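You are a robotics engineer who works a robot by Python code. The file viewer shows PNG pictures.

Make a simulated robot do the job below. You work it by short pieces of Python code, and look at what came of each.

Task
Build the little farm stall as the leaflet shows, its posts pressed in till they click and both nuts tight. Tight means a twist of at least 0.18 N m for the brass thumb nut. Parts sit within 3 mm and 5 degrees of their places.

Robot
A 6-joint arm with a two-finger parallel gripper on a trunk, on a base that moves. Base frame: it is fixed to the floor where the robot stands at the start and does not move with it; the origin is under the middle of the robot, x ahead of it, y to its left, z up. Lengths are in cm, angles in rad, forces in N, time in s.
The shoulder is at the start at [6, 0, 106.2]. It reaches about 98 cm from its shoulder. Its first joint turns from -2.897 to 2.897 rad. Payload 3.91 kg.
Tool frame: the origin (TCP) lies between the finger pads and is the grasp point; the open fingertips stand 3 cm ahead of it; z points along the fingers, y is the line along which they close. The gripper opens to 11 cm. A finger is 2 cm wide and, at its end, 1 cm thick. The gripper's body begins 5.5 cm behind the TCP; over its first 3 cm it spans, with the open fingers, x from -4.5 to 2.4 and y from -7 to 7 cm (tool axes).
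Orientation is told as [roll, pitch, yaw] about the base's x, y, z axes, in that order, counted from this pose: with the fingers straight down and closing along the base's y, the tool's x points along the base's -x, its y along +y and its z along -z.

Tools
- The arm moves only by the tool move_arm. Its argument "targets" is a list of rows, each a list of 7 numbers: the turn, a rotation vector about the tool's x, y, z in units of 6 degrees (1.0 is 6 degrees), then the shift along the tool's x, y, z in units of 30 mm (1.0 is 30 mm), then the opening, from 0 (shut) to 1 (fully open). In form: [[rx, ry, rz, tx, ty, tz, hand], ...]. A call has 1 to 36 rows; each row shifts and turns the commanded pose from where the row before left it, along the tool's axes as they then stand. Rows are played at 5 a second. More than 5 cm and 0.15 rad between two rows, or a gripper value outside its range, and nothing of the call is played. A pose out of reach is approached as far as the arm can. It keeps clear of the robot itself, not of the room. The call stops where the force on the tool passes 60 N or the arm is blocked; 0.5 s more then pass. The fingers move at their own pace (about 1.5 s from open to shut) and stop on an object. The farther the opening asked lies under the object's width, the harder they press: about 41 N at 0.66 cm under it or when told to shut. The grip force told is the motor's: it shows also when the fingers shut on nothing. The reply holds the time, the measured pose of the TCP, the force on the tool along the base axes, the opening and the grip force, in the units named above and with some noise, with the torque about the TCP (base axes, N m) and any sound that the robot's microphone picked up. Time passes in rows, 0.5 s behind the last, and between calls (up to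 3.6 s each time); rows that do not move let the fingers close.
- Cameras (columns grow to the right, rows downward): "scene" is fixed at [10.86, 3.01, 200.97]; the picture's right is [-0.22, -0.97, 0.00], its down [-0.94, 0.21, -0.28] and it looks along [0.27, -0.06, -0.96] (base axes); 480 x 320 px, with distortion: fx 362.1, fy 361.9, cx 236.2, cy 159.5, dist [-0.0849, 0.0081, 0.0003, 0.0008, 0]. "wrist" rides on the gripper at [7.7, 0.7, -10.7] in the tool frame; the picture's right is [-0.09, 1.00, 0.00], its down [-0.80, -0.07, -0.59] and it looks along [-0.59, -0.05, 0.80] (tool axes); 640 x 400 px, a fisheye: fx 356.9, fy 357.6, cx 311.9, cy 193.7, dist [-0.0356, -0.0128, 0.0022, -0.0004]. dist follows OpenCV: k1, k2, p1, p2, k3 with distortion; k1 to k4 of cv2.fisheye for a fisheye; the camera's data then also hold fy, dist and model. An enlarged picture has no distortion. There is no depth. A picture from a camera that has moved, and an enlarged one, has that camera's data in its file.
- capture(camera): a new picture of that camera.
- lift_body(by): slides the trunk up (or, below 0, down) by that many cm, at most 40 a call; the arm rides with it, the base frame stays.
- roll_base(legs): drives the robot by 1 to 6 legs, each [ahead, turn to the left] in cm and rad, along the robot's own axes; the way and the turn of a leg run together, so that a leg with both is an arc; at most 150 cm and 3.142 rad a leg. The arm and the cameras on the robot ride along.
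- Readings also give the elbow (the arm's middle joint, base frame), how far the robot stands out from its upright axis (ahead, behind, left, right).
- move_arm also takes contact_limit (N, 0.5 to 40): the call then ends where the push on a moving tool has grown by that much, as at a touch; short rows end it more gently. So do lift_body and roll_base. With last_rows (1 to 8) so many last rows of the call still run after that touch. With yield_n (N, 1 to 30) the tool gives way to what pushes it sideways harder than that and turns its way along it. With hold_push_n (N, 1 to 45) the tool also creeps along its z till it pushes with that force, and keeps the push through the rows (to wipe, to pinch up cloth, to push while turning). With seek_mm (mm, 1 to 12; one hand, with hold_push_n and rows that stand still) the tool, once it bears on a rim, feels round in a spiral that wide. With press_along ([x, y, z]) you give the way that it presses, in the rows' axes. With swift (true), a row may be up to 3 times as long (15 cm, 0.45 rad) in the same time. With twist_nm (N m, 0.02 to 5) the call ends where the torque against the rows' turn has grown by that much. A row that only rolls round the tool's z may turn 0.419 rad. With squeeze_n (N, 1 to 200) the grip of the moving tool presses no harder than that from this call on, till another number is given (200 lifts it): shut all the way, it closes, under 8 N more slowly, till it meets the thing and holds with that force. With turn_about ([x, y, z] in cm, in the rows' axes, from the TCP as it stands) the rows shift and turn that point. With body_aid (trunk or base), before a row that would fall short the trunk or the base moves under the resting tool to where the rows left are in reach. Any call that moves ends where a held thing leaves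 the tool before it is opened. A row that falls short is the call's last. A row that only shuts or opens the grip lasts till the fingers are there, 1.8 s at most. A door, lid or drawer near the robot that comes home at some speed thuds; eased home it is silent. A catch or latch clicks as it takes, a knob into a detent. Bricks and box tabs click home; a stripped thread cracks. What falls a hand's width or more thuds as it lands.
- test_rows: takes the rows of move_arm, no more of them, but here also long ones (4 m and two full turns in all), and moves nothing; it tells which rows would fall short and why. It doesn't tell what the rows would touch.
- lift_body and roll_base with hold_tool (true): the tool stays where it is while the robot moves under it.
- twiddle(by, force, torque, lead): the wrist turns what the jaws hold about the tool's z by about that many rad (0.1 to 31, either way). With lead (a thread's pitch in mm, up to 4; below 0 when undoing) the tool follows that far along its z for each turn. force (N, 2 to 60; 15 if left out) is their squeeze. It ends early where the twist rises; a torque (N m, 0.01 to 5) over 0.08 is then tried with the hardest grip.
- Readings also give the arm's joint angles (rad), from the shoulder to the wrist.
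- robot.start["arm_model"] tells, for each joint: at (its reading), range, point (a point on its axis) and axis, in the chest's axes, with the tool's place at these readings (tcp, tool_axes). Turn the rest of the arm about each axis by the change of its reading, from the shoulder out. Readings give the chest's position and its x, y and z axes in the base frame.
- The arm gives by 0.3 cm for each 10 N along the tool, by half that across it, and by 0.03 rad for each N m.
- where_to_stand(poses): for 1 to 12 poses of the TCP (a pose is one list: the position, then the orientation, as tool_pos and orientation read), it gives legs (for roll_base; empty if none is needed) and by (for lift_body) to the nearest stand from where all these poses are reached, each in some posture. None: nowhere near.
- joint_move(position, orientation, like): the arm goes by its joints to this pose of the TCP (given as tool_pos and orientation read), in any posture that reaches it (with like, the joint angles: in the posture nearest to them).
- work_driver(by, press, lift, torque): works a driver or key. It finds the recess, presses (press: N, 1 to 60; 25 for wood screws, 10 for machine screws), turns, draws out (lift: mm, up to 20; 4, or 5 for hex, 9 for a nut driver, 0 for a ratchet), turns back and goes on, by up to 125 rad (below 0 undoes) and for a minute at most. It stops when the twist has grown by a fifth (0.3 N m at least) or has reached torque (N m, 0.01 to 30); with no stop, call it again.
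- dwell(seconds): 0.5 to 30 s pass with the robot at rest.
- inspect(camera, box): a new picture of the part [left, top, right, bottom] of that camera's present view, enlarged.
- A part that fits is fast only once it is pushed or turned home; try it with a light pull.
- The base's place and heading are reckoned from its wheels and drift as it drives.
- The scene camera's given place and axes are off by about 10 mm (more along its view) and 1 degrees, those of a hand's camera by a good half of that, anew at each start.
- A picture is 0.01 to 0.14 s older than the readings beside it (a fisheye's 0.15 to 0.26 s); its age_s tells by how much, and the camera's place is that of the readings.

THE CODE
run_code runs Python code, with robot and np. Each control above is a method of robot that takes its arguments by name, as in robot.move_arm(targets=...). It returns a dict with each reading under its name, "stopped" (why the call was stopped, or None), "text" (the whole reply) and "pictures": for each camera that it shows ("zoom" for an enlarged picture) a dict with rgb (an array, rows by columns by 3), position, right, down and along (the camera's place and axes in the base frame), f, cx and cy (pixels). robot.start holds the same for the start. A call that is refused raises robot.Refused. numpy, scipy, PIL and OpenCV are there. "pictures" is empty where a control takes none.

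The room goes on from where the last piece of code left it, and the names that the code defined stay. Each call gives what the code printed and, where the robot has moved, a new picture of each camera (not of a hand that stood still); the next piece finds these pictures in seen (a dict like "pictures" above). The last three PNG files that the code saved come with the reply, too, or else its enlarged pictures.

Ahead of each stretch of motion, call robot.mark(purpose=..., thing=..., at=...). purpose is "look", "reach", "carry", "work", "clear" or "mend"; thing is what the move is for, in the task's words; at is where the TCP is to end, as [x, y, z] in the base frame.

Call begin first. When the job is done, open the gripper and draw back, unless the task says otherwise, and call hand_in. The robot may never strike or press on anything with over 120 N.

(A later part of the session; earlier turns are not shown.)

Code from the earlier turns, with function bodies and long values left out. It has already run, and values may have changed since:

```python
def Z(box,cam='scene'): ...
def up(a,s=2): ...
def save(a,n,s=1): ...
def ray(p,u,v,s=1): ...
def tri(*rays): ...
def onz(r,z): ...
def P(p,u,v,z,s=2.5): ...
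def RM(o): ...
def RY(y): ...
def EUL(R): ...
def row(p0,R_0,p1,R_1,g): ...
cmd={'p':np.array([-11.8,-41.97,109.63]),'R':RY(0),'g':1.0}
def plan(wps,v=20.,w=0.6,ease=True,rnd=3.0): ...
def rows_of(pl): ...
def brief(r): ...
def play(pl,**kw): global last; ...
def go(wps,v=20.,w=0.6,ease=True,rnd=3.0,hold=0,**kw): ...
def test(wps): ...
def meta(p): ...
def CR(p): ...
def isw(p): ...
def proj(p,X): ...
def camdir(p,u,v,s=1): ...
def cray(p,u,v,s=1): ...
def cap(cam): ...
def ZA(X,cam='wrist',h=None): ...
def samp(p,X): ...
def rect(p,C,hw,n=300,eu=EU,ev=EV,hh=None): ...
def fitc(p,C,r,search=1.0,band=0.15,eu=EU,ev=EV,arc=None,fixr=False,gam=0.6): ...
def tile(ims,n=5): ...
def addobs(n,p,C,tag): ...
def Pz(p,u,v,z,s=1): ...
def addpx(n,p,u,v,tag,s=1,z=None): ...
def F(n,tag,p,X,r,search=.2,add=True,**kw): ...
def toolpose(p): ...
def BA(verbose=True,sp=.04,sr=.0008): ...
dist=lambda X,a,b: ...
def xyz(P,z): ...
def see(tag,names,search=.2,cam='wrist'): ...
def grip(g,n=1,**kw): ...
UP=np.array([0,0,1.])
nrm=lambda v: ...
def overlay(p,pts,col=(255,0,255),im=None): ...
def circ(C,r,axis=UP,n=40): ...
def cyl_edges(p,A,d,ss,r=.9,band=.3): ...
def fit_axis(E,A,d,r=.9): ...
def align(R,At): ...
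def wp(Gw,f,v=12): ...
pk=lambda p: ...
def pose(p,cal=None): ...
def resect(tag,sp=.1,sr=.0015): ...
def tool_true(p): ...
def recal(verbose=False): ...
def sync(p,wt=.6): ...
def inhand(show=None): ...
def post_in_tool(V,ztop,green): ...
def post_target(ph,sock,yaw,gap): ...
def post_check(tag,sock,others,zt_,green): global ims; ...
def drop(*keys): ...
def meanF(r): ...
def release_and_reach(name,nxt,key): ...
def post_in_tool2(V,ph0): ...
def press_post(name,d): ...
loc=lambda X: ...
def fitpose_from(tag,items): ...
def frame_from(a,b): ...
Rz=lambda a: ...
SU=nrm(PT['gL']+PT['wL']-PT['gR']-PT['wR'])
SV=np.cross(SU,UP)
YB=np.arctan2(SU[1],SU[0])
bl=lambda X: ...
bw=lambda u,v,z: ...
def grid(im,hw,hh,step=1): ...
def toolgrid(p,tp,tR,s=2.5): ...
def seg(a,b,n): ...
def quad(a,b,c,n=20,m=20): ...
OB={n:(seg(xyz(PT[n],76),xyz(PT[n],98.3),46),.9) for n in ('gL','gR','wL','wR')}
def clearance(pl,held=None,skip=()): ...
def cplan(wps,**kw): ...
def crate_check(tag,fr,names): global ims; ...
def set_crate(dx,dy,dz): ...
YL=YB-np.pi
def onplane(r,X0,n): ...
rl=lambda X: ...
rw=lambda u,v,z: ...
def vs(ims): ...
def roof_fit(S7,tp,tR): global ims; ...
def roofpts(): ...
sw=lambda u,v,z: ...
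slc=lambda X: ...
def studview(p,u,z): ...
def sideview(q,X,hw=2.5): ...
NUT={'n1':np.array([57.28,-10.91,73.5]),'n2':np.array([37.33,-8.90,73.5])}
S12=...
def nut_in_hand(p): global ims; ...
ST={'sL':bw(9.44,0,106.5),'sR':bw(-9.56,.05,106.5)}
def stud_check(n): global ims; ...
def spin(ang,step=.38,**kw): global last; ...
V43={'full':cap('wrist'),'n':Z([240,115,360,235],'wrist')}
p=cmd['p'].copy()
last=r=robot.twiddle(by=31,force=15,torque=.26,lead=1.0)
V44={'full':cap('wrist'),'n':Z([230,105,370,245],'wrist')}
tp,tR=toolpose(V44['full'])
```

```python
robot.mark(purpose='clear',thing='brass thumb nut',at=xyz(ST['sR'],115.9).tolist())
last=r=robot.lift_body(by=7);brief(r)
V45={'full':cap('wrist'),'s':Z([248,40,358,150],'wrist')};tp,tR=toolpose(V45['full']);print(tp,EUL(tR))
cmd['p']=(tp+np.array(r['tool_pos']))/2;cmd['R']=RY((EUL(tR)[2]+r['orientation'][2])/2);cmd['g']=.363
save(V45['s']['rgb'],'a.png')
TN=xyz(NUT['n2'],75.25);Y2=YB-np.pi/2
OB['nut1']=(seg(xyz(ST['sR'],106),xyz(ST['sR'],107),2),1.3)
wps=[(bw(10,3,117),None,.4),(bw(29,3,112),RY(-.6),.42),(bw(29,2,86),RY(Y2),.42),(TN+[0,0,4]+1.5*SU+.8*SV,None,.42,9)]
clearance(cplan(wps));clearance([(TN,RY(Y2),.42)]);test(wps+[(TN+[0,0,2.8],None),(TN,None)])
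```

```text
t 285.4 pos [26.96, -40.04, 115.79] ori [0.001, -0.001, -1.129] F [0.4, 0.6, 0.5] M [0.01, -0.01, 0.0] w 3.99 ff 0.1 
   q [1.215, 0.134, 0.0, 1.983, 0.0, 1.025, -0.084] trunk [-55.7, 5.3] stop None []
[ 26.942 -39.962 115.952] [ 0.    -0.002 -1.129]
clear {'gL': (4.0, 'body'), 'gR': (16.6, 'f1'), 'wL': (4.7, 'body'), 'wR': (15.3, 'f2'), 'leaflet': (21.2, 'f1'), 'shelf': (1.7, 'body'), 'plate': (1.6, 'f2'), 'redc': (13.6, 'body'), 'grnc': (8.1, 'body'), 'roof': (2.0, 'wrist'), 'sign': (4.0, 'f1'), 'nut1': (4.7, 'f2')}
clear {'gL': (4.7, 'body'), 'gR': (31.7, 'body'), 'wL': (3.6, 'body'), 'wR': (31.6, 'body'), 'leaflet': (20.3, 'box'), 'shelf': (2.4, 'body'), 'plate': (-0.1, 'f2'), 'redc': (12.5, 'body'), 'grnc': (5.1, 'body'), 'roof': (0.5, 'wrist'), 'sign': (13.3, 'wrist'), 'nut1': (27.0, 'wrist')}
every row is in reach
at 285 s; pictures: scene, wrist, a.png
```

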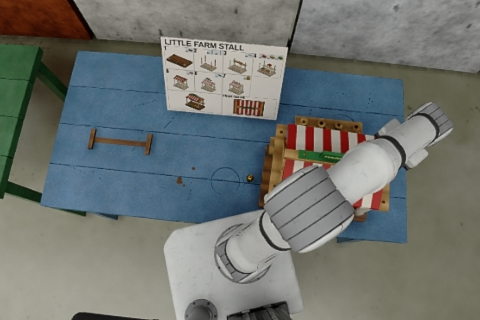

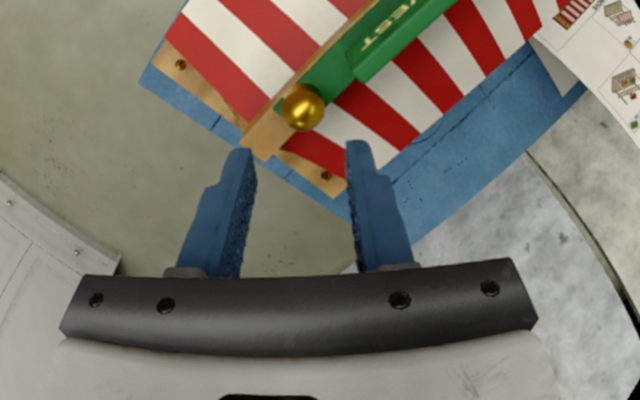

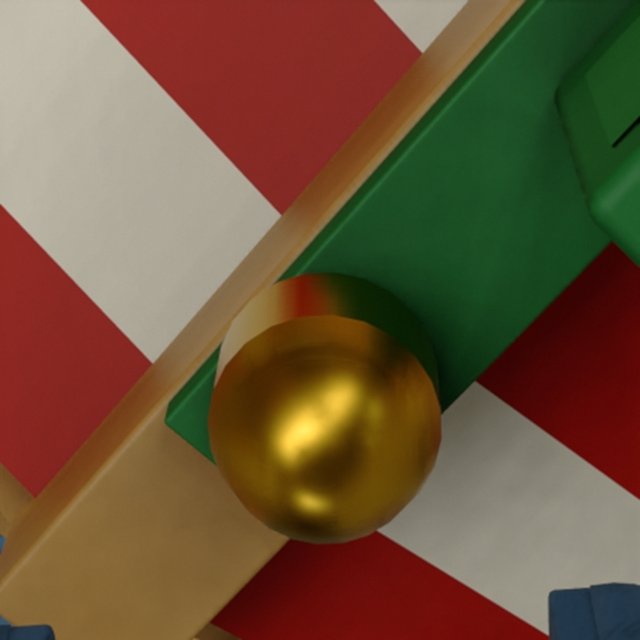

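```python
Wc=tp+[0,0,20.5];ad=nrm((Wc-[12.1,-.1,0])*[1,1,0]);an=np.cross(UP,ad)
q=Z([372,92,462,172]);el=np.array(r['elbow']);fd=nrm(Wc-el)
save(np.hstack([grid(rect(q,Wc,7,561,-an,-ad),7,7),grid(rect(q,Wc-7*fd,7,561,-an,-fd),7,7)]),'a.png')
save(grid(rect(S12['all'],bw(16,0,97.9),4,321,-SU,-SV,12),4,12),'b.png')
wps=[(bw(10,3,117),RY(-1.45),.4),(bw(29,3,112),RY(YL),.42),(bw(29,2,86),None,.42),(TN+[0,0,3.2]+2.5*SU+.3*SV,None,.42,9)]
clearance(cplan(wps));clearance([(TN,RY(YL),.42)]);test(wps+[(TN,None)])
```

```text
clear {'gL': (4.9, 'body'), 'gR': (16.6, 'f1'), 'wL': (4.3, 'body'), 'wR': (15.3, 'f2'), 'leaflet': (18.5, 'f1'), 'shelf': (2.6, 'body'), 'plate': (5.6, 'f1'), 'redc': (16.6, 'box'), 'grnc': (10.5, 'box'), 'roof': (3.0, 'wrist'), 'sign': (4.0, 'f1'), 'nut1': (4.7, 'f2')}
clear {'gL': (3.1, 'body'), 'gR': (33.6, 'box'), 'wL': (1.7, 'body'), 'wR': (33.0, 'box'), 'leaflet': (18.4, 'body'), 'shelf': (0.1, 'body'), 'plate': (3.1, 'f1'), 'redc': (14.4, 'box'), 'grnc': (6.8, 'box'), 'roof': (0.5, 'wrist'), 'sign': (13.3, 'wrist'), 'nut1': (27.0, 'wrist')}
every row is in reach
at 285 s; pictures: scene, wrist, a.png, b.png
```

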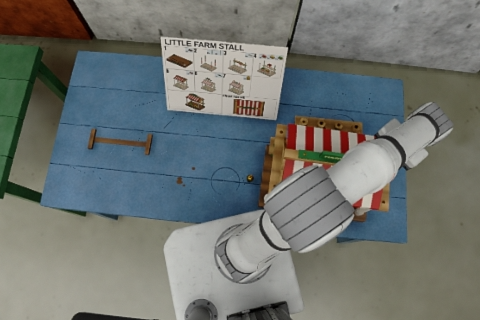

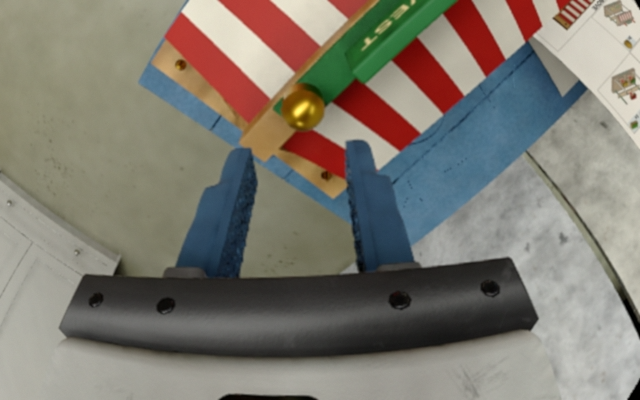

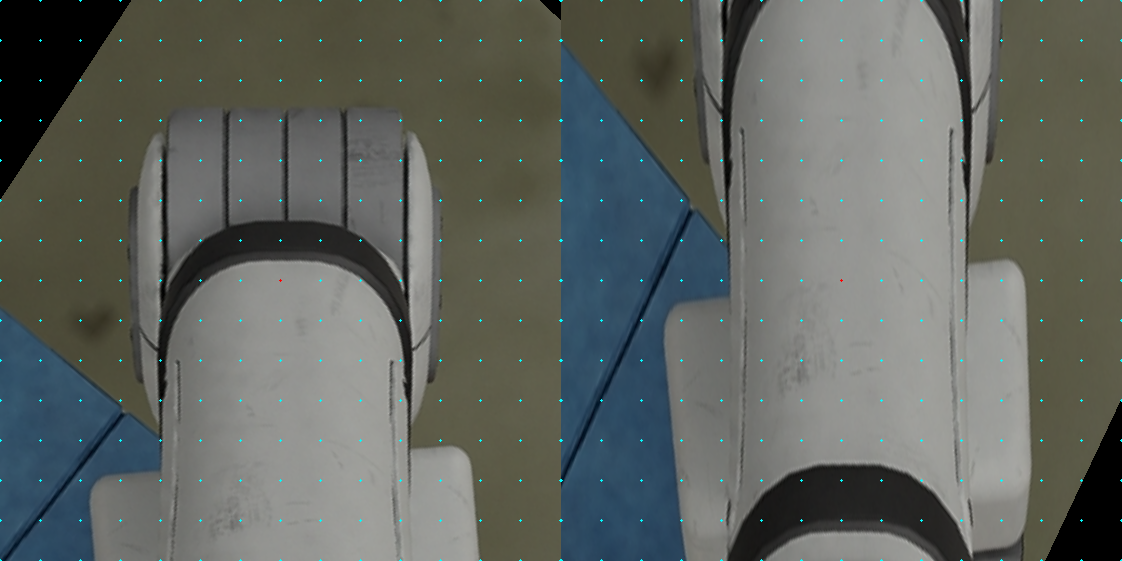

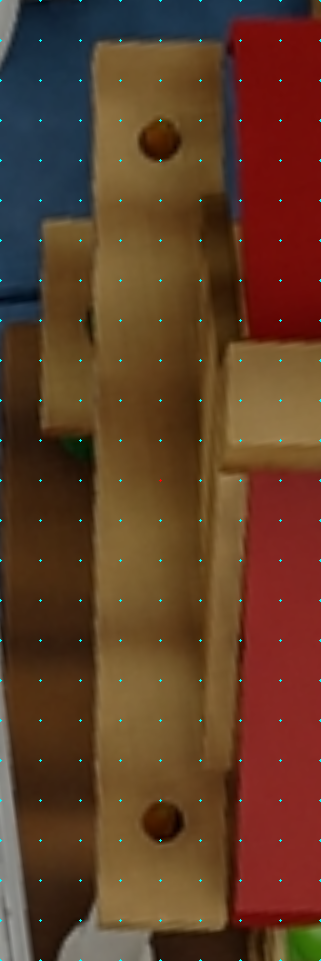

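```python
robot.mark(purpose='reach',thing='second brass thumb nut',at=TN.tolist())
r=go(wps,v=19,rnd=3,hold=2)
V46={'full':cap('wrist'),'n':ZA(NUT['n2'])};tp,tR=toolpose(V46['full']);print(tp,EUL(tR))
ims=[];C=F('n2','v46',V46['n'],NUT['n2'],1.29,search=.4,add=False,band=.1,eu=nrm(tR[:,1]*[1,1,0]),ev=-nrm(tR[:,0]*[1,1,0]),arc=(-np.pi+.2,-.2),fixr=True);print(tR.T@(C-tp),C-tp,TN-cmd['p'])
S13={'sL':ZA(bw(9.5,0,105.5),'scene',36),'sR':ZA(bw(-9.5,0,105.5),'scene',36)}
Cn=F('nutR','s',S13['sR'],xyz(ST['sR'],107.0),1.29,search=.3,add=False,band=.1);print(bl(Cn))
save(tile(ims,2),'a.png',1.5);save(tile([S13[n]['rgb'] for n in S13],2),'b.png',1.5)
```

```text
cmd [38.521 -6.681 78.45 ] [ 0.     0.    -1.944]
t 290.8 pos [38.51, -6.84, 78.48] ori [0.004, -0.002, -1.937] F [0.1, -0.2, -0.1] M [0.04, 0.0, 0.05] w 4.59 ff 0.1 
   q [0.25, 0.883, 0.0, 2.524, 0.007, -0.271, 1.682] trunk [-55.7, 5.3] stop None ['mean force: [-0.02, -0.61, 0.34]', "joints allow a turn about the tool's z of: [1.222, -4.712]"]
[38.272 -6.688 78.473] [ 0.002 -0.002 -1.939]
n2 v46 [37.32  -8.842 73.5  ] 1.29 0.0038
[-2.343 -0.125  4.977] [-0.952 -2.154 -4.973] [-1.191 -2.219 -3.2  ]
nutR s [ 26.791 -39.939 107.   ] 1.303 0.012
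[ -9.593  -0.057 107.   ]
at 291 s; pictures: scene, wrist, a.png, b.png
```

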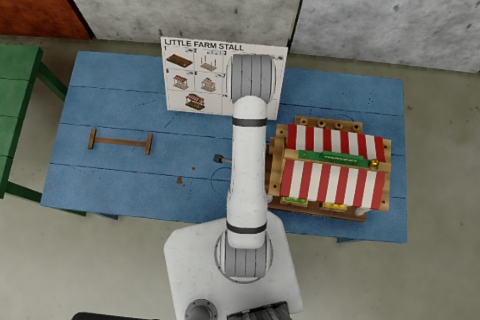

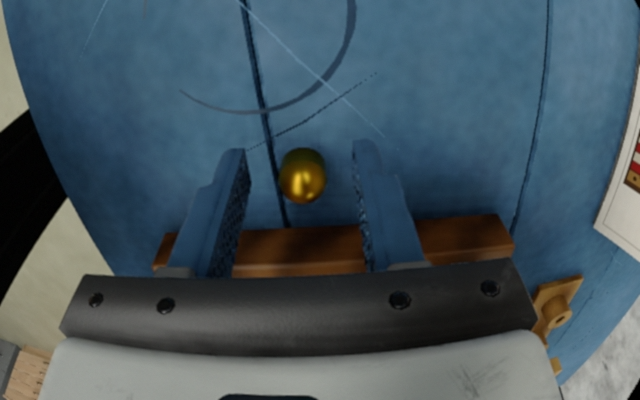

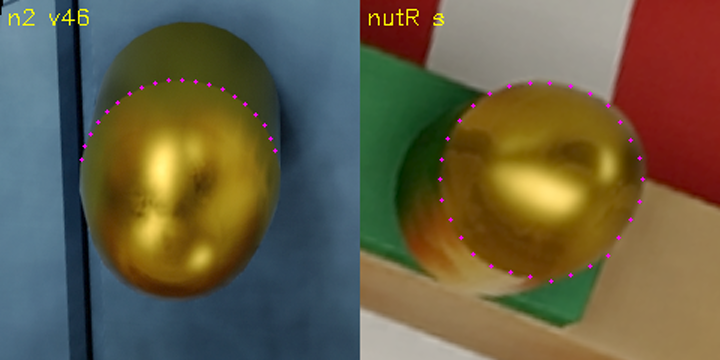

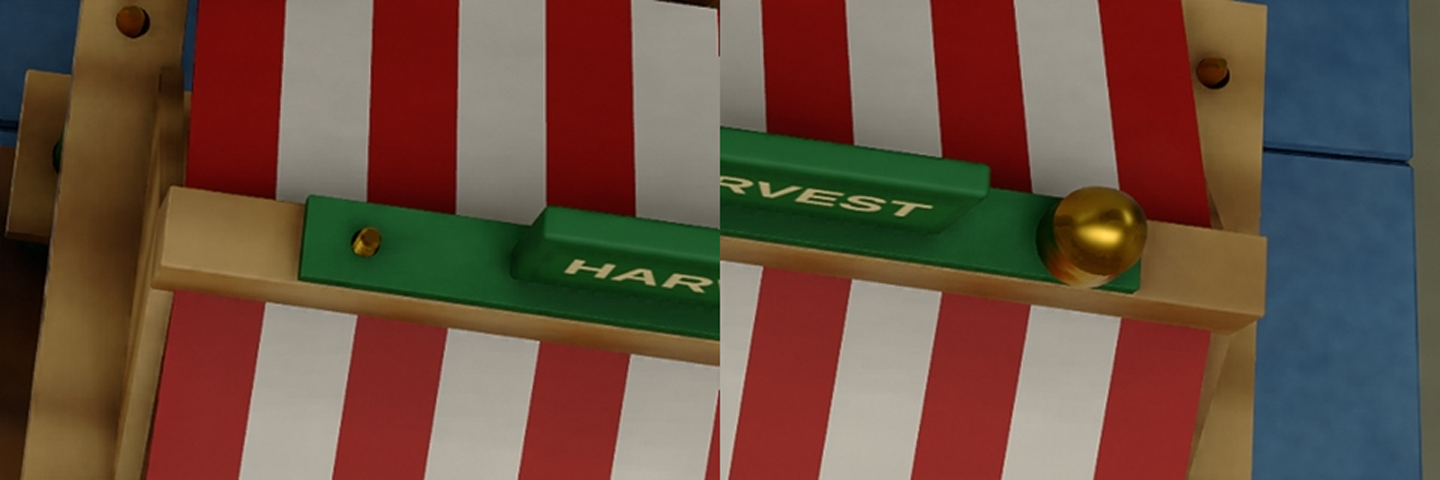

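```python
p=cmd['p']+[-1.0,-2.16,-3.22]
r=go([(p,None,None)],v=2.5,contact_limit=4)
if not r['stopped']:
    r=grip(0.1,2)
V47={'full':cap('wrist'),'n':Z([240,115,360,235],'wrist')};tp,tR=toolpose(V47['full']);print(tp,EUL(tR))
nh=nut_in_hand(V47['n']);save(tile(ims,2),'a.png',1.5);save(V47['n']['rgb'],'b.png')
save(studview(S13['sL'],9.5,106.5),'c.png')
p=cmd['p'].copy();tgt=ST['sL']+[0,0,6.2]
wps=[(p+[0,0,2.5]+1.5*SU+.5*SV,None,None,6),(bw(29,2.5,85),None,None,12),(bw(30,4,104),RY(-1.0),None),(bw(23,4,116),RY(0),None),(xyz(tgt,116.5),RY(YB),None),(tgt,None,None,7)]
clearance(cplan(wps,w=.7)[8:],(2.6,[-1.3,-1.3,.5],[1.3,1.3,3.2]));test(wps+[(xyz(tgt,108.5),None),(xyz(tgt,108.5),RY(YB-2.4)),(xyz(tgt,108.5),RY(YB-4.8))])
```

```text
cmd [37.521 -8.841 75.23 ] [ 0.     0.    -1.944]
t 293.3 pos [37.63, -9.0, 75.09] ori [0.004, -0.002, -1.937] F [0.3, -0.2, -0.6] M [-0.01, 0.01, -0.01] w 4.59 ff 0.1 
   q [0.333, 0.993, 0.0, 2.485, 0.005, -0.34, 1.6] trunk [-55.7, 5.3] stop None ["joints allow a turn about the tool's z of: [1.396, -4.538]"]
cmd [37.521 -8.841 75.23 ] [ 0.     0.    -1.944]
t 294.5 pos [37.65, -8.99, 75.07] ori [0.004, -0.002, -1.937] F [0.0, -0.1, -0.4] M [0.04, -0.01, 0.03] w 2.5 ff 40.5 
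   q [0.333, 0.993, 0.0, 2.484, 0.005, -0.339, 1.602] trunk [-55.7, 5.3] stop None ['mean force: [0.24, -0.05, -0.04]', "joints allow a turn about the tool's z of: [1.396, -4.538]"]
[37.569 -8.802 75.293] [ 0.003 -0.003 -1.937]
nut 1.75 [37.55  -8.886 73.544] 1.29 0.004
nut 3.22 [37.528 -8.925 72.074] 1.29 0.004
[array([-0.079,  0.007,  1.75 ]), array([-0.119, -0.003,  3.22 ])]
clear {'gL': (3.8, 'body'), 'gR': (26.6, 'f2'), 'wL': (3.1, 'body'), 'wR': (26.6, 'f1'), 'leaflet': (18.6, 'f1'), 'shelf': (1.4, 'body'), 'plate': (4.1, 'held'), 'redc': (15.4, 'box'), 'grnc': (8.9, 'box'), 'roof': (1.8, 'wrist'), 'sign': (2.3, 'held'), 'nut1': (15.4, 'cam')}
every row is in reach
at 295 s; pictures: scene, wrist, a.png, b.png, c.png
```

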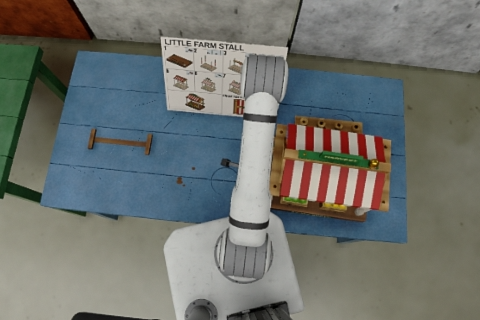

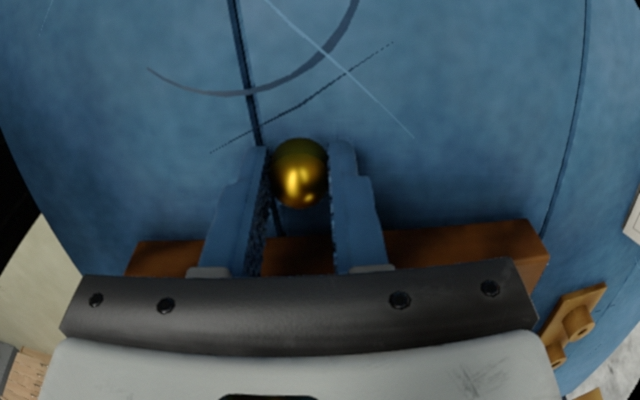

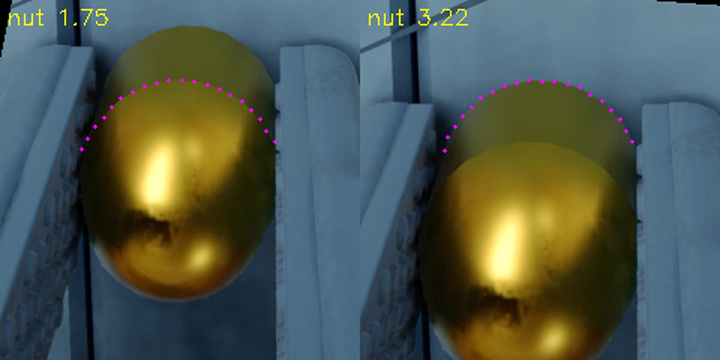

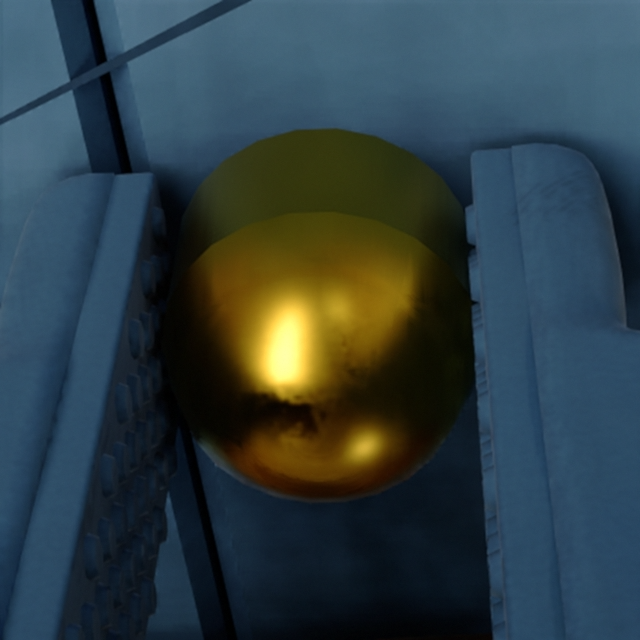

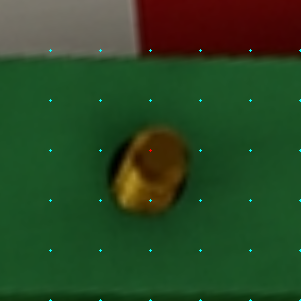

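```python
ST['sL']=bw(9.41,-.06,106.5);tgt=ST['sL']+[0,0,6.2]
wps[-2]=(xyz(tgt,116.5),RY(YB),None);wps[-1]=(tgt,None,None,7)
cmd['R']=Rz(.004)@cmd['R']
robot.mark(purpose='carry',thing='second brass thumb nut',at=xyz(tgt,109.2).tolist())
r=go(wps,v=19,w=.7,rnd=3,hold=2)
def stud_check2(n):
    global ims
    V={'full':cap('wrist'),'n':Z([240,115,360,235],'wrist'),'s':Z([248,50,358,160],'wrist'),'e':Z([250,170,360,280],'wrist')};tp,tR=tool_true(V['full']);print(tp,EUL(tR),bl(tp))
    nh=nut_in_hand(V['n'])
    save(vs([grid(rect(V['s'],xyz(ST[n]-2*SU,z),3,1201,-SU,-SV,1.5 if z<106 else .75),3,1.5 if z<106 else .75,.5) for z in (105.55,106.5)]+[grid(rect(V['e'],xyz(ST[n]+4*SU,105.0),3,1201,-SU,-SV,1.5),3,1.5,.5)]),'a.png');save(V['s']['rgb'],'b.png')
    return V,tp,tR
V48,tp,tR=stud_check2('sL')
```

```text
cmd [ 33.717 -22.242 112.7  ] [0.    0.    1.198]
t 301.8 pos [33.61, -22.27, 112.66] ori [-0.003, -0.001, 1.194] F [0.1, 1.2, -0.5] M [0.0, 0.03, -0.04] w 2.5 ff 41.0 
   q [0.801, -0.099, 0.0, 2.346, 0.002, 0.895, -1.997] trunk [-55.7, 5.3] stop None ['mean force: [0.15, -0.44, -0.63]', "joints allow a turn about the tool's z of: [4.887, -0.873]"]
[ 33.574 -22.303 112.621] [-0.002 -0.003  1.193] [  9.302  -0.172 112.621]
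nut 1.75 [ 33.604 -22.215 110.871] 1.29 0.0042
nut 3.22 [ 33.632 -22.183 109.401] 1.29 0.0057
[array([-0.089,  0.007,  1.75 ]), array([-0.125, -0.005,  3.22 ])]
at 302 s; pictures: scene, wrist, a.png, b.png
```

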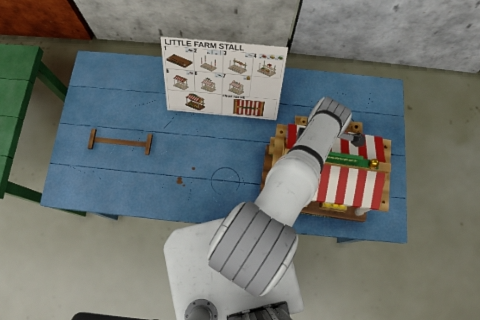

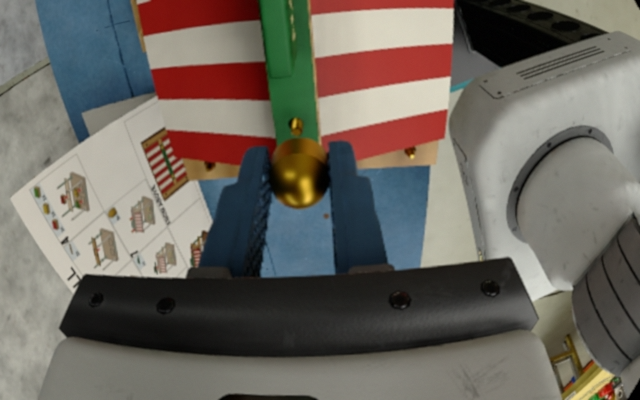

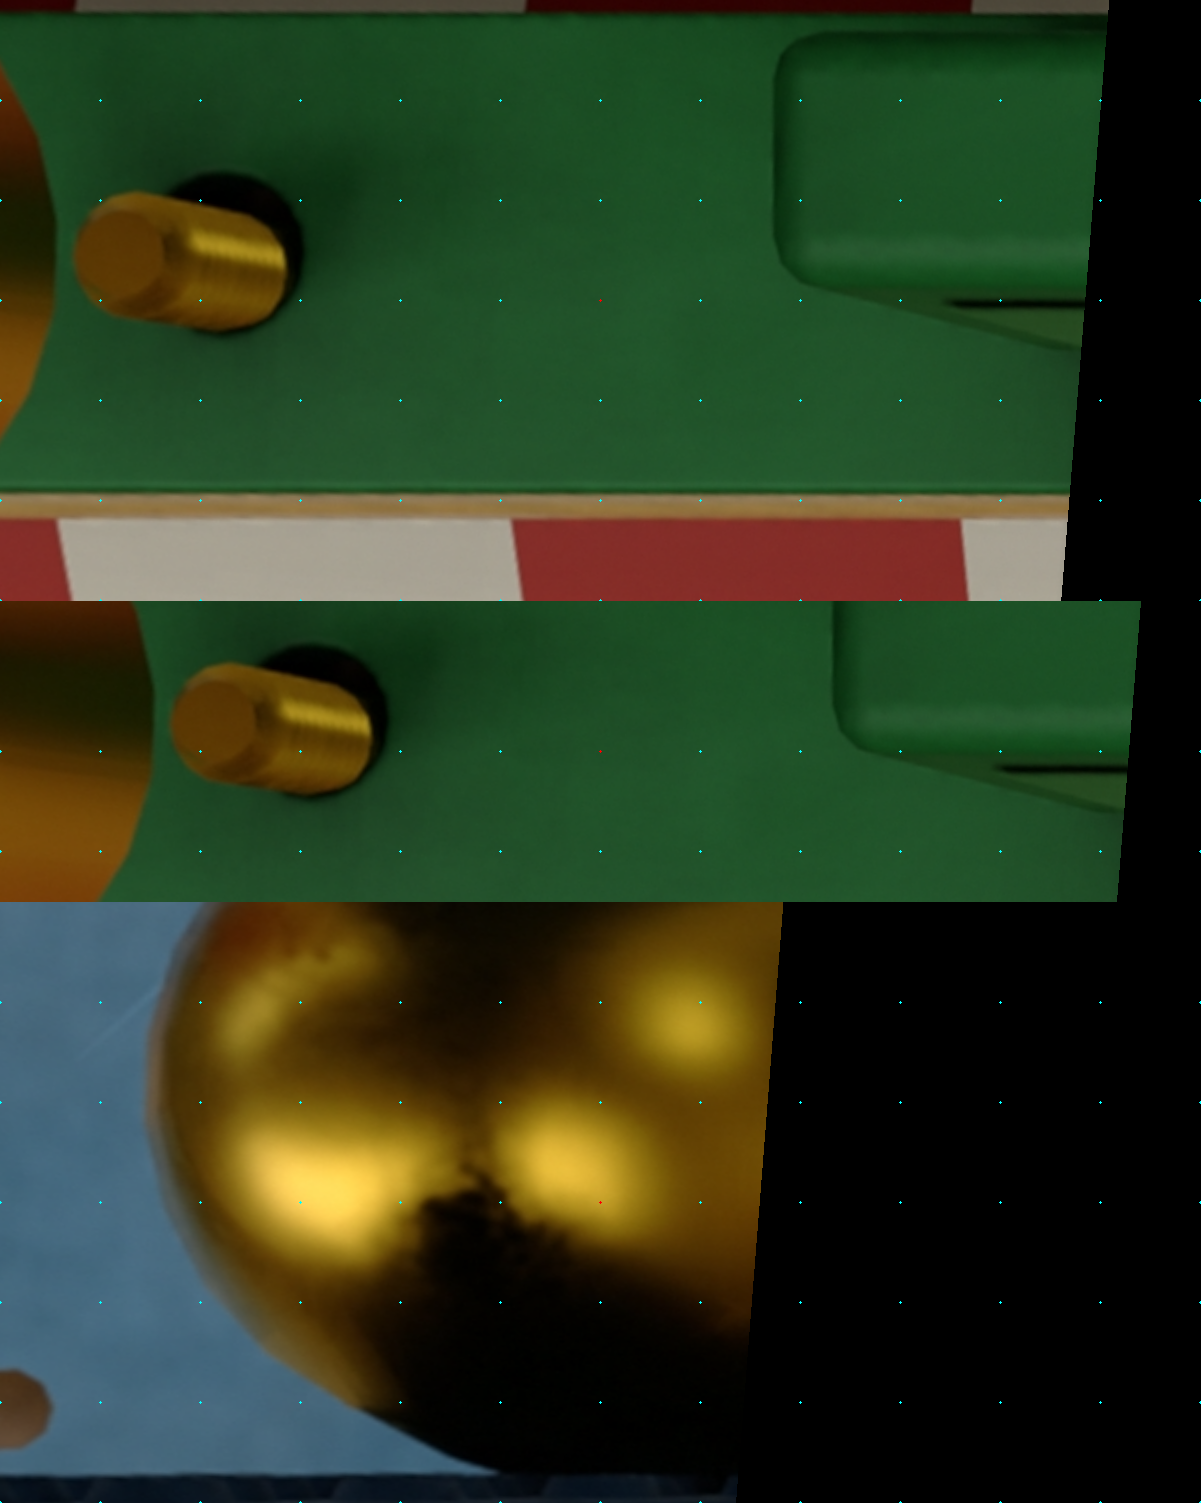

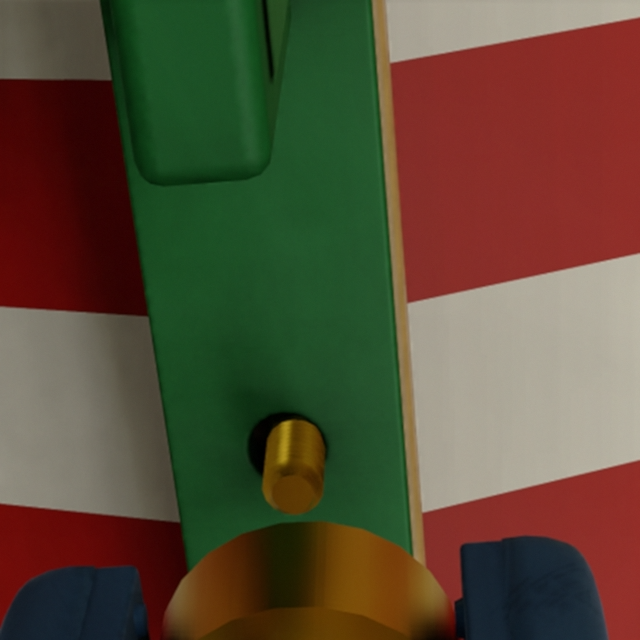

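```python
p=cmd['p']-.02*SU+.22*SV
r=go([(p+[0,0,-1],None,None,4),(p+[0,0,-2.75],None,None,4)],rnd=.2,hold=2)
V49,tp,tR=stud_check2('sL')
def cmpv(Vs):
    save(vs([grid(rect(V['s'],xyz(ST['sL']-3*SU,z),3,1201,-SU,-SV,hh),3,hh,.5) for z,hh in ((105.55,1.6),(109.0,.8)) for V in Vs]),'a.png',.7)
cmpv([V48,V49])
```

```text
cmd [ 33.915 -22.341 109.95 ] [0.    0.    1.198]
t 303.5 pos [33.89, -22.34, 110.01] ori [-0.003, -0.001, 1.194] F [-0.3, -0.2, 0.3] M [0.01, 0.02, 0.03] w 2.5 ff 40.9 
   q [0.798, -0.049, 0.0, 2.381, 0.003, 0.808, -1.991] trunk [-55.7, 5.3] stop None ['mean force: [0.54, -0.14, -0.94]', "joints allow a turn about the tool's z of: [4.887, -0.873]"]
[ 33.798 -22.3   109.917] [-0.001 -0.003  1.194] [  9.386   0.036 109.917]
nut 1.75 [ 33.921 -22.32  108.167] 1.29 0.0258
nut 3.22 [ 33.846 -22.176 106.698] 1.29 0.0068
[array([-0.021, -0.12 ,  1.75 ]), array([-0.123,  0.004,  3.22 ])]
at 304 s; pictures: scene, wrist, b.png, a.png
```

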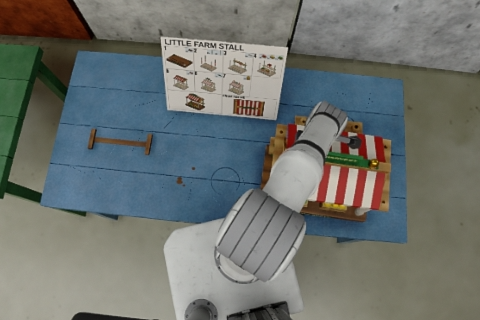

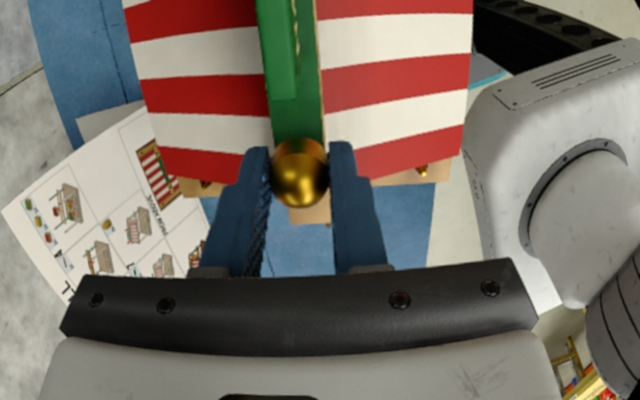

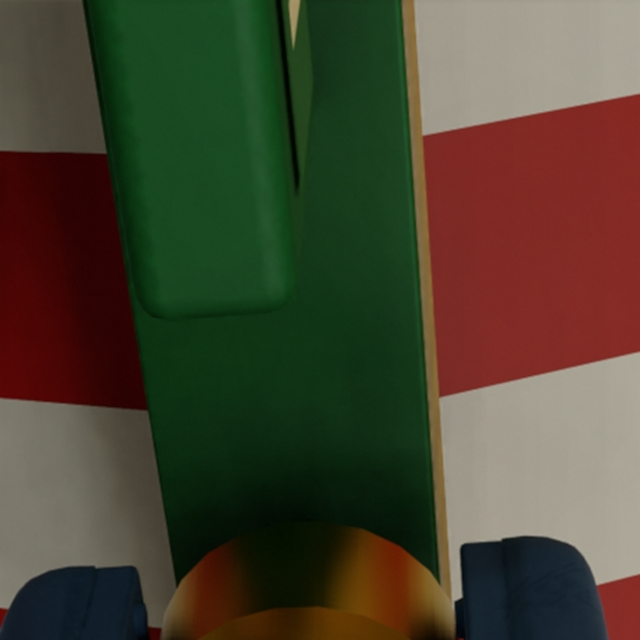

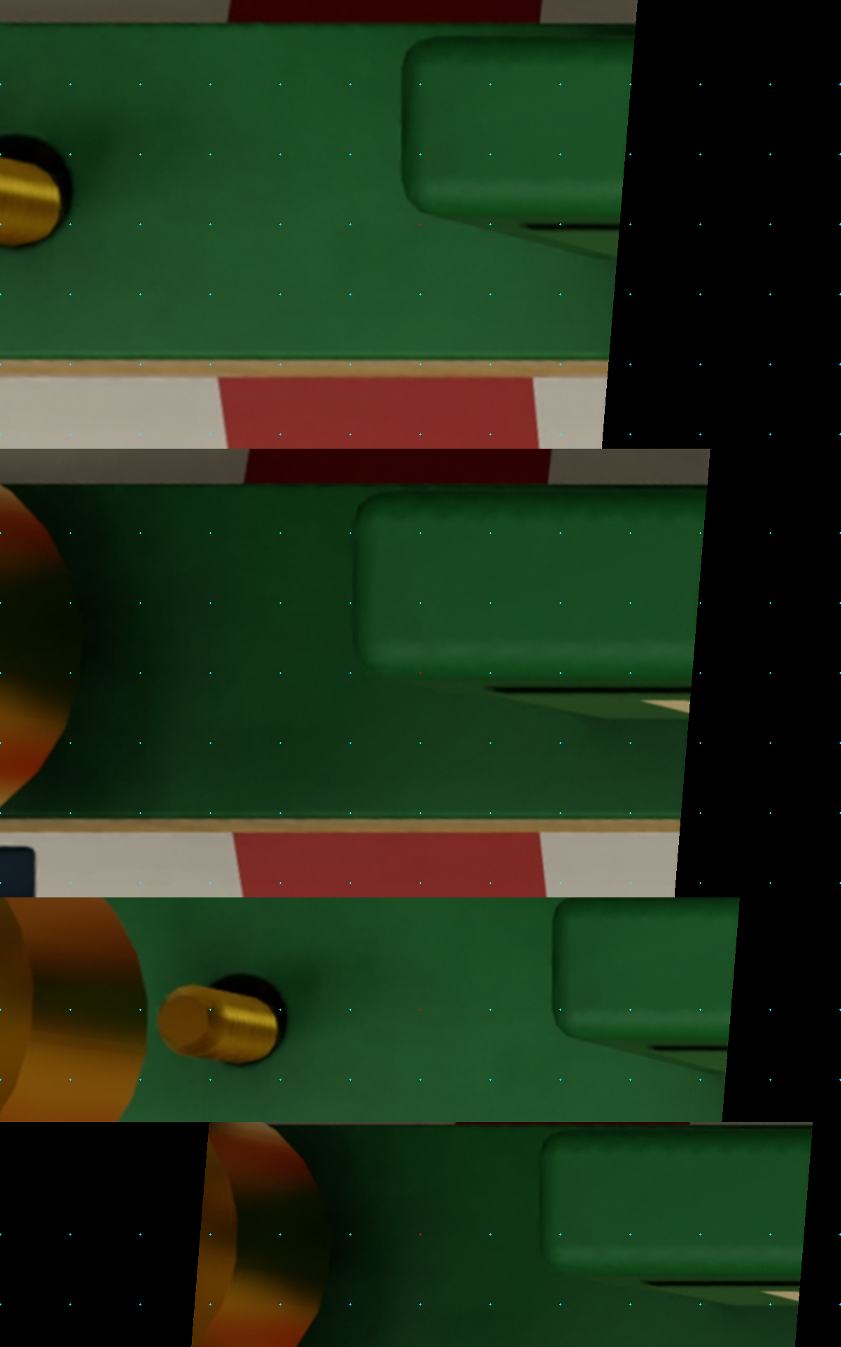

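```python
p=cmd['p']-.03*SV-.03*SU;z0=r['tool_pos'][2]
r=go([(p+[0,0,-.1],None,None,.5),(p+[0,0,-1.15],None,None,.8)],rnd=0,ease=False,hold=2,contact_limit=4)
V50,tp,tR=stud_check2('sL');cmpv([V48,V50]);print(z0-r['tool_pos'][2])
```

```text
cmd [ 33.876 -22.358 108.8  ] [0.    0.    1.198]
t 305.2 pos [33.8, -22.31, 109.63] ori [-0.003, -0.001, 1.194] F [-0.6, -0.9, -0.1] M [-0.01, 0.0, -0.01] w 2.5 ff 41.6 
   q [0.799, -0.042, 0.0, 2.386, 0.003, 0.796, -1.995] trunk [-55.7, 5.3] stop stopped in row 6: the force on the tool changed by as much as was asked; the commanded pose now lies on the row's line, as far along as the tool got ["joints allow a turn about the tool's z of: [4.887, -0.873]", "stopped in row 6: the force on the tool changed by as much as was asked; the commanded pose now lies on the row's line, as far along as the tool got"]
[ 33.789 -22.268 109.538] [-0.002 -0.003  1.195] [  9.412   0.016 109.538]
nut 1.75 [ 33.922 -22.283 107.789] 1.29 0.0282
nut 3.22 [ 33.844 -22.145 106.319] 1.29 0.0056
[array([-0.03 , -0.126,  1.75 ]), array([-0.123, -0.001,  3.22 ])]
0.38000000000000966
at 305 s; pictures: scene, wrist, b.png, a.png
```

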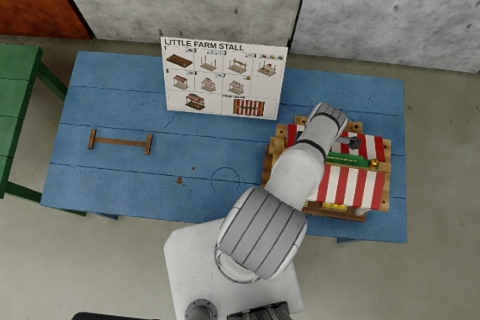

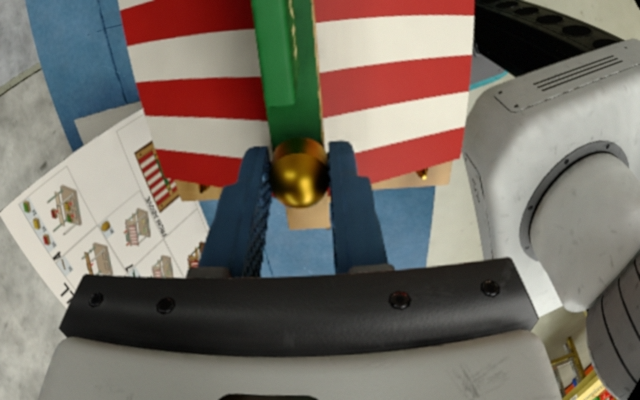

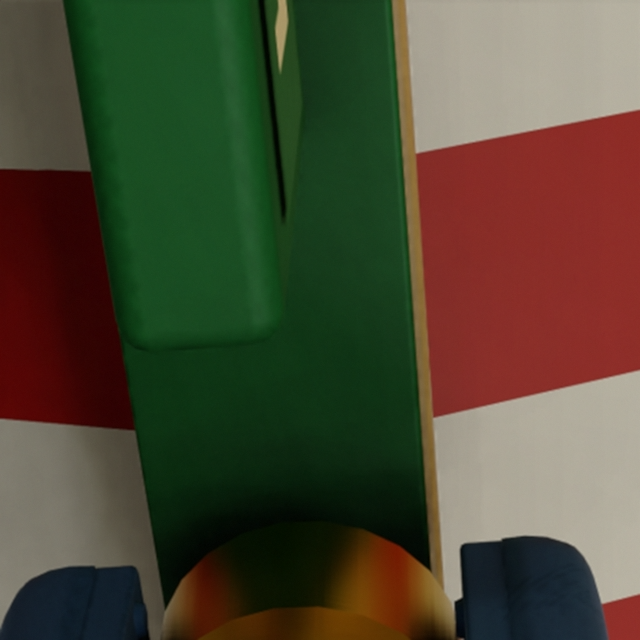

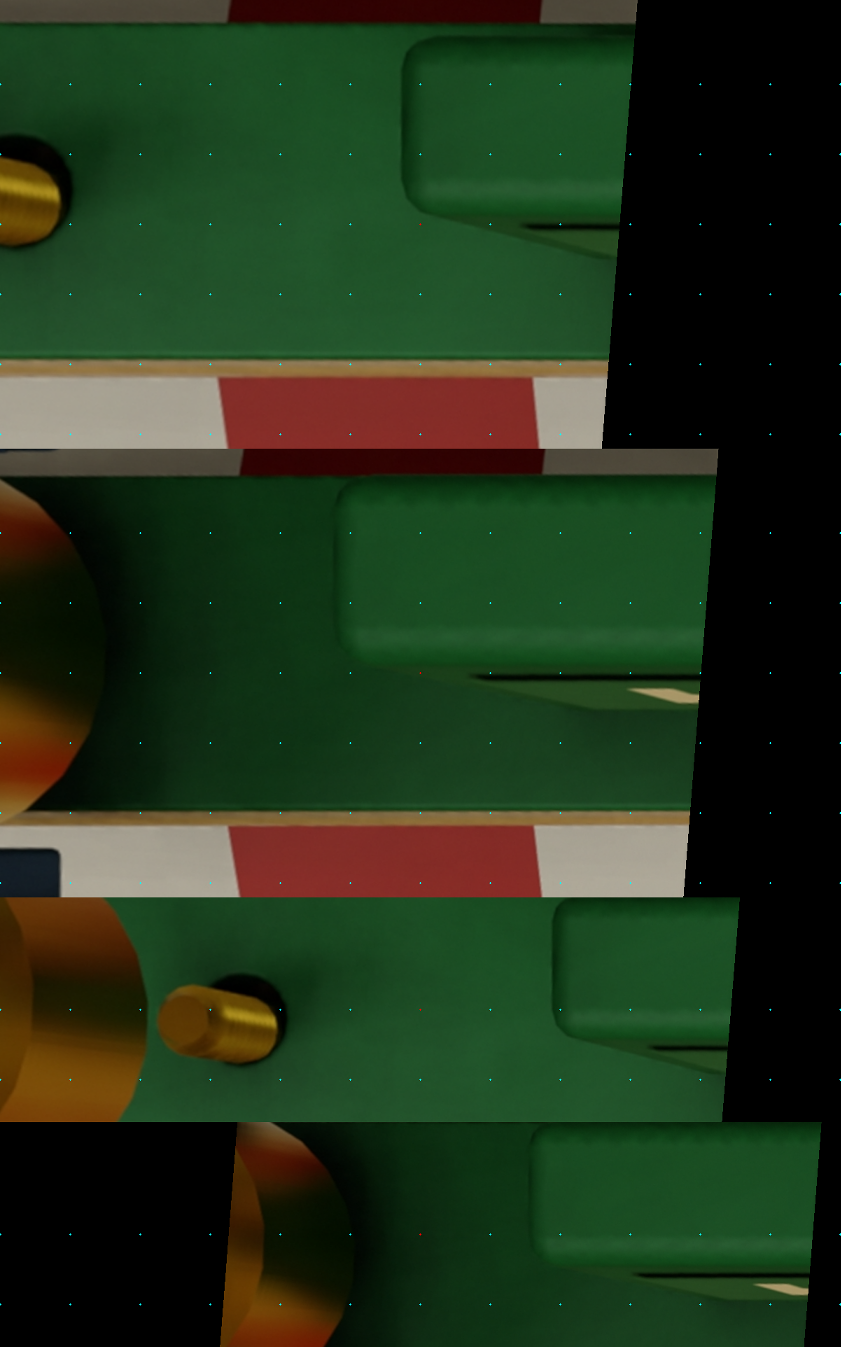

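```python
p=cmd['p']+.06*SV-.08*SU;z0=r['tool_pos'][2]
r=go([(p+[0,0,.02],None,None,.3),(p+[0,0,-.8],None,None,.7)],rnd=0,ease=False,hold=2,contact_limit=5)
V51,tp,tR=stud_check2('sL');cmpv([V50,V51]);print(z0-r['tool_pos'][2])
```

```text
cmd [ 33.827 -22.406 108.83 ] [0.    0.    1.198]
t 307.2 pos [33.82, -22.39, 109.18] ori [0.003, -0.002, 1.194] F [0.1, -0.5, 0.6] M [0.01, 0.07, 0.02] w 2.5 ff 41.0 
   q [0.799, -0.03, 0.0, 2.391, 0.0, 0.784, -1.993] trunk [-55.7, 5.3] stop stopped in row 8: the force on the tool changed by as much as was asked; the commanded pose now lies on the row's line, as far along as the tool got ["joints allow a turn about the tool's z of: [4.887, -0.873]", "stopped in row 8: the force on the tool changed by as much as was asked; the commanded pose now lies on the row's line, as far along as the tool got"]
[ 33.84  -22.334 109.172] [ 0.002 -0.003  1.194] [  9.37    0.088 109.172]
nut 1.75 [ 33.866 -22.247 107.422] 1.29 0.0046
nut 3.22 [ 33.885 -22.208 105.952] 1.29 0.0061
[array([-0.086,  0.005,  1.75 ]), array([-0.124, -0.001,  3.22 ])]
0.44999999999998863
at 307 s; pictures: scene, wrist, b.png, a.png
```

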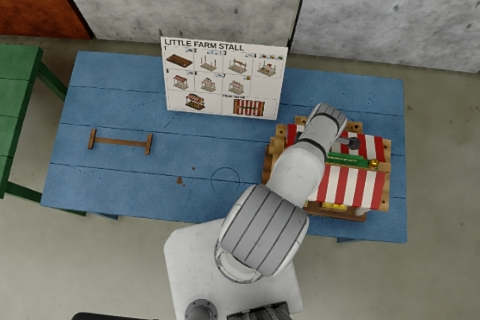

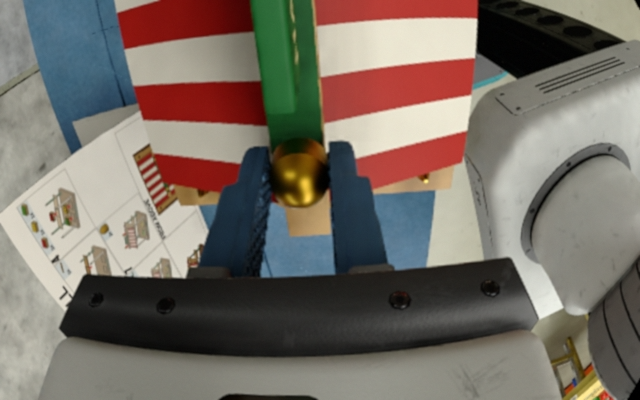

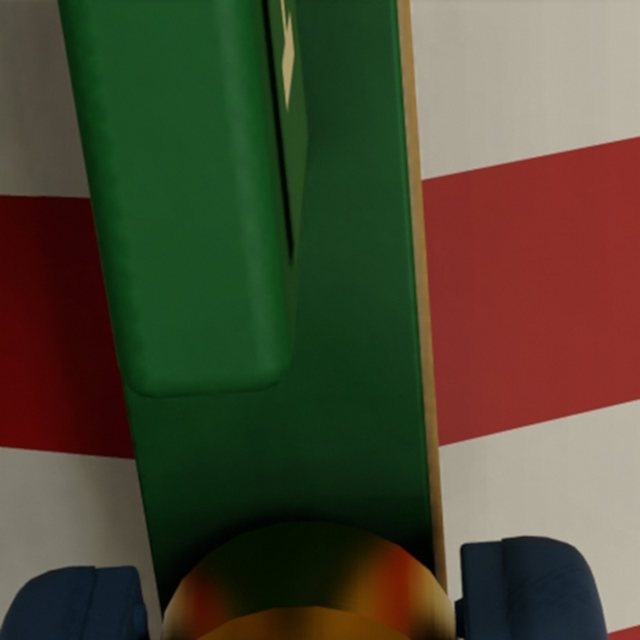

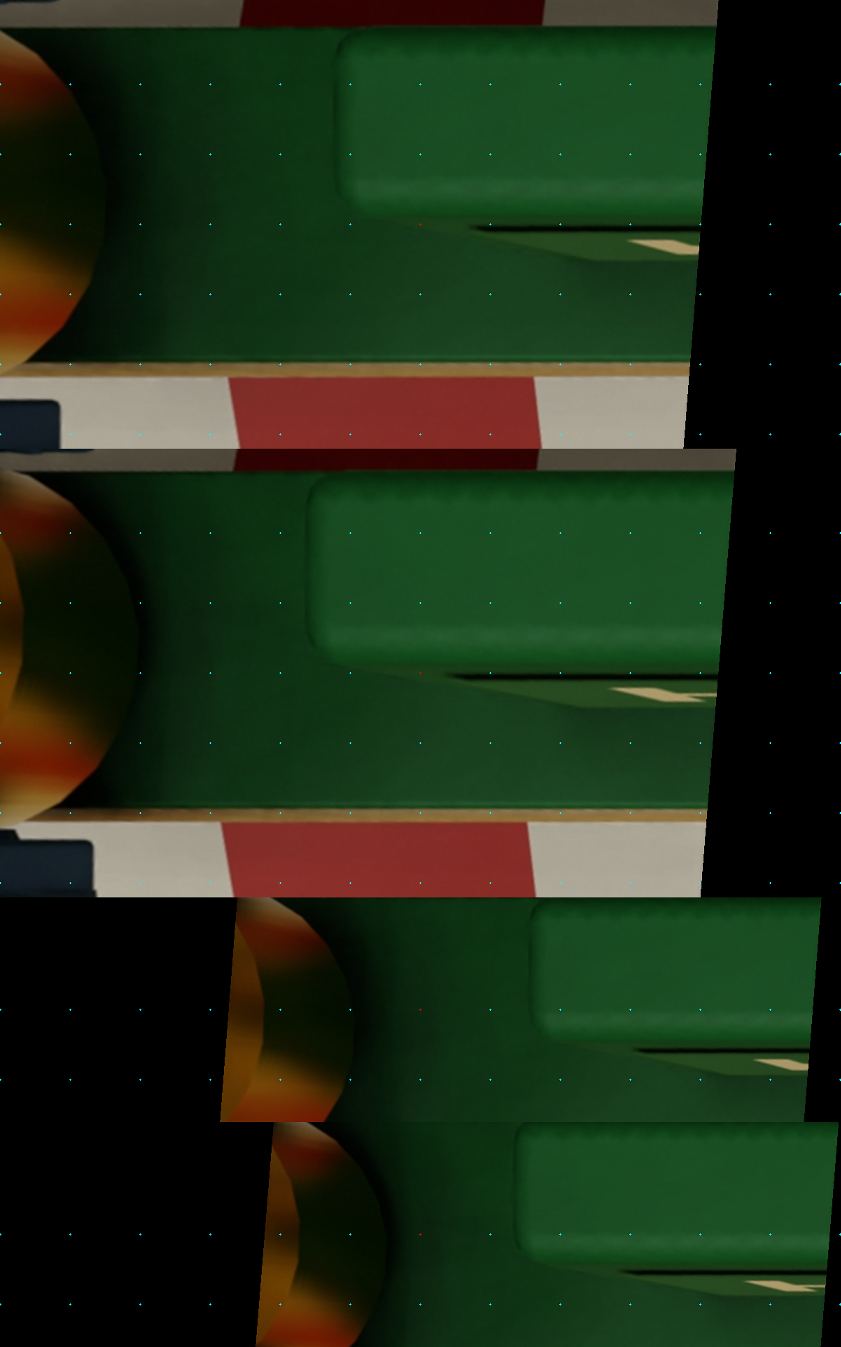

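```python
robot.mark(purpose='work',thing='second brass thumb nut',at=xyz(ST['sL'],108.7).tolist())
r=spin(4.7,hold_push_n=4,twist_nm=.15)
if not r['stopped']:
    p=cmd['p'].copy();f=meanF(r)[2]
    r=go([(p+[0,0,(f+2.6)*.045],None,None)],v=1,ease=False,hold=3)
V52={'full':cap('wrist'),'n':Z([240,115,360,235],'wrist')};tp,tR=toolpose(V52['full']);print(bl(tp),EUL(tR));nut_in_hand(V52['n']);save(V52['n']['rgb'],'a.png')
```

```text
t 310.7 pos [33.97, -22.37, 109.01] ori [0.001, 0.002, 2.776] F [2.2, 2.9, 2.6] M [0.01, -0.1, 0.03] w 2.49 ff 40.5 
   q [0.796, -0.028, 0.0, 2.391, 0.002, 0.777, 2.709] trunk [-55.7, 5.3] stop None ['mean force: [2.94, 1.97, 3.36]', "joints allow a turn about the tool's z of: [0.175, -5.585]"]
cmd [ 33.97  -22.37  109.278] [0.    0.    2.781]
t 311.8 pos [33.9, -22.35, 109.22] ori [-0.004, 0.004, 2.776] F [2.0, 2.8, -2.8] M [0.1, -0.08, 0.03] w 2.49 ff 41.2 
   q [0.801, -0.031, 0.0, 2.391, 0.005, 0.78, 2.705] trunk [-55.7, 5.3] stop None ['mean force: [2.04, 1.8, -1.87]', "joints allow a turn about the tool's z of: [0.175, -5.585]"]
[  9.379  -0.029 109.185] [-0.006  0.002  2.774]
nut 1.75 [ 33.665 -22.252 107.434] 1.29 0.0039
nut 3.22 [ 33.638 -22.22  105.964] 1.29 0.0038
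[array([-0.08 ,  0.007,  1.75 ]), array([-0.121, -0.005,  3.22 ])]
at 312 s; pictures: scene, wrist, a.png
```

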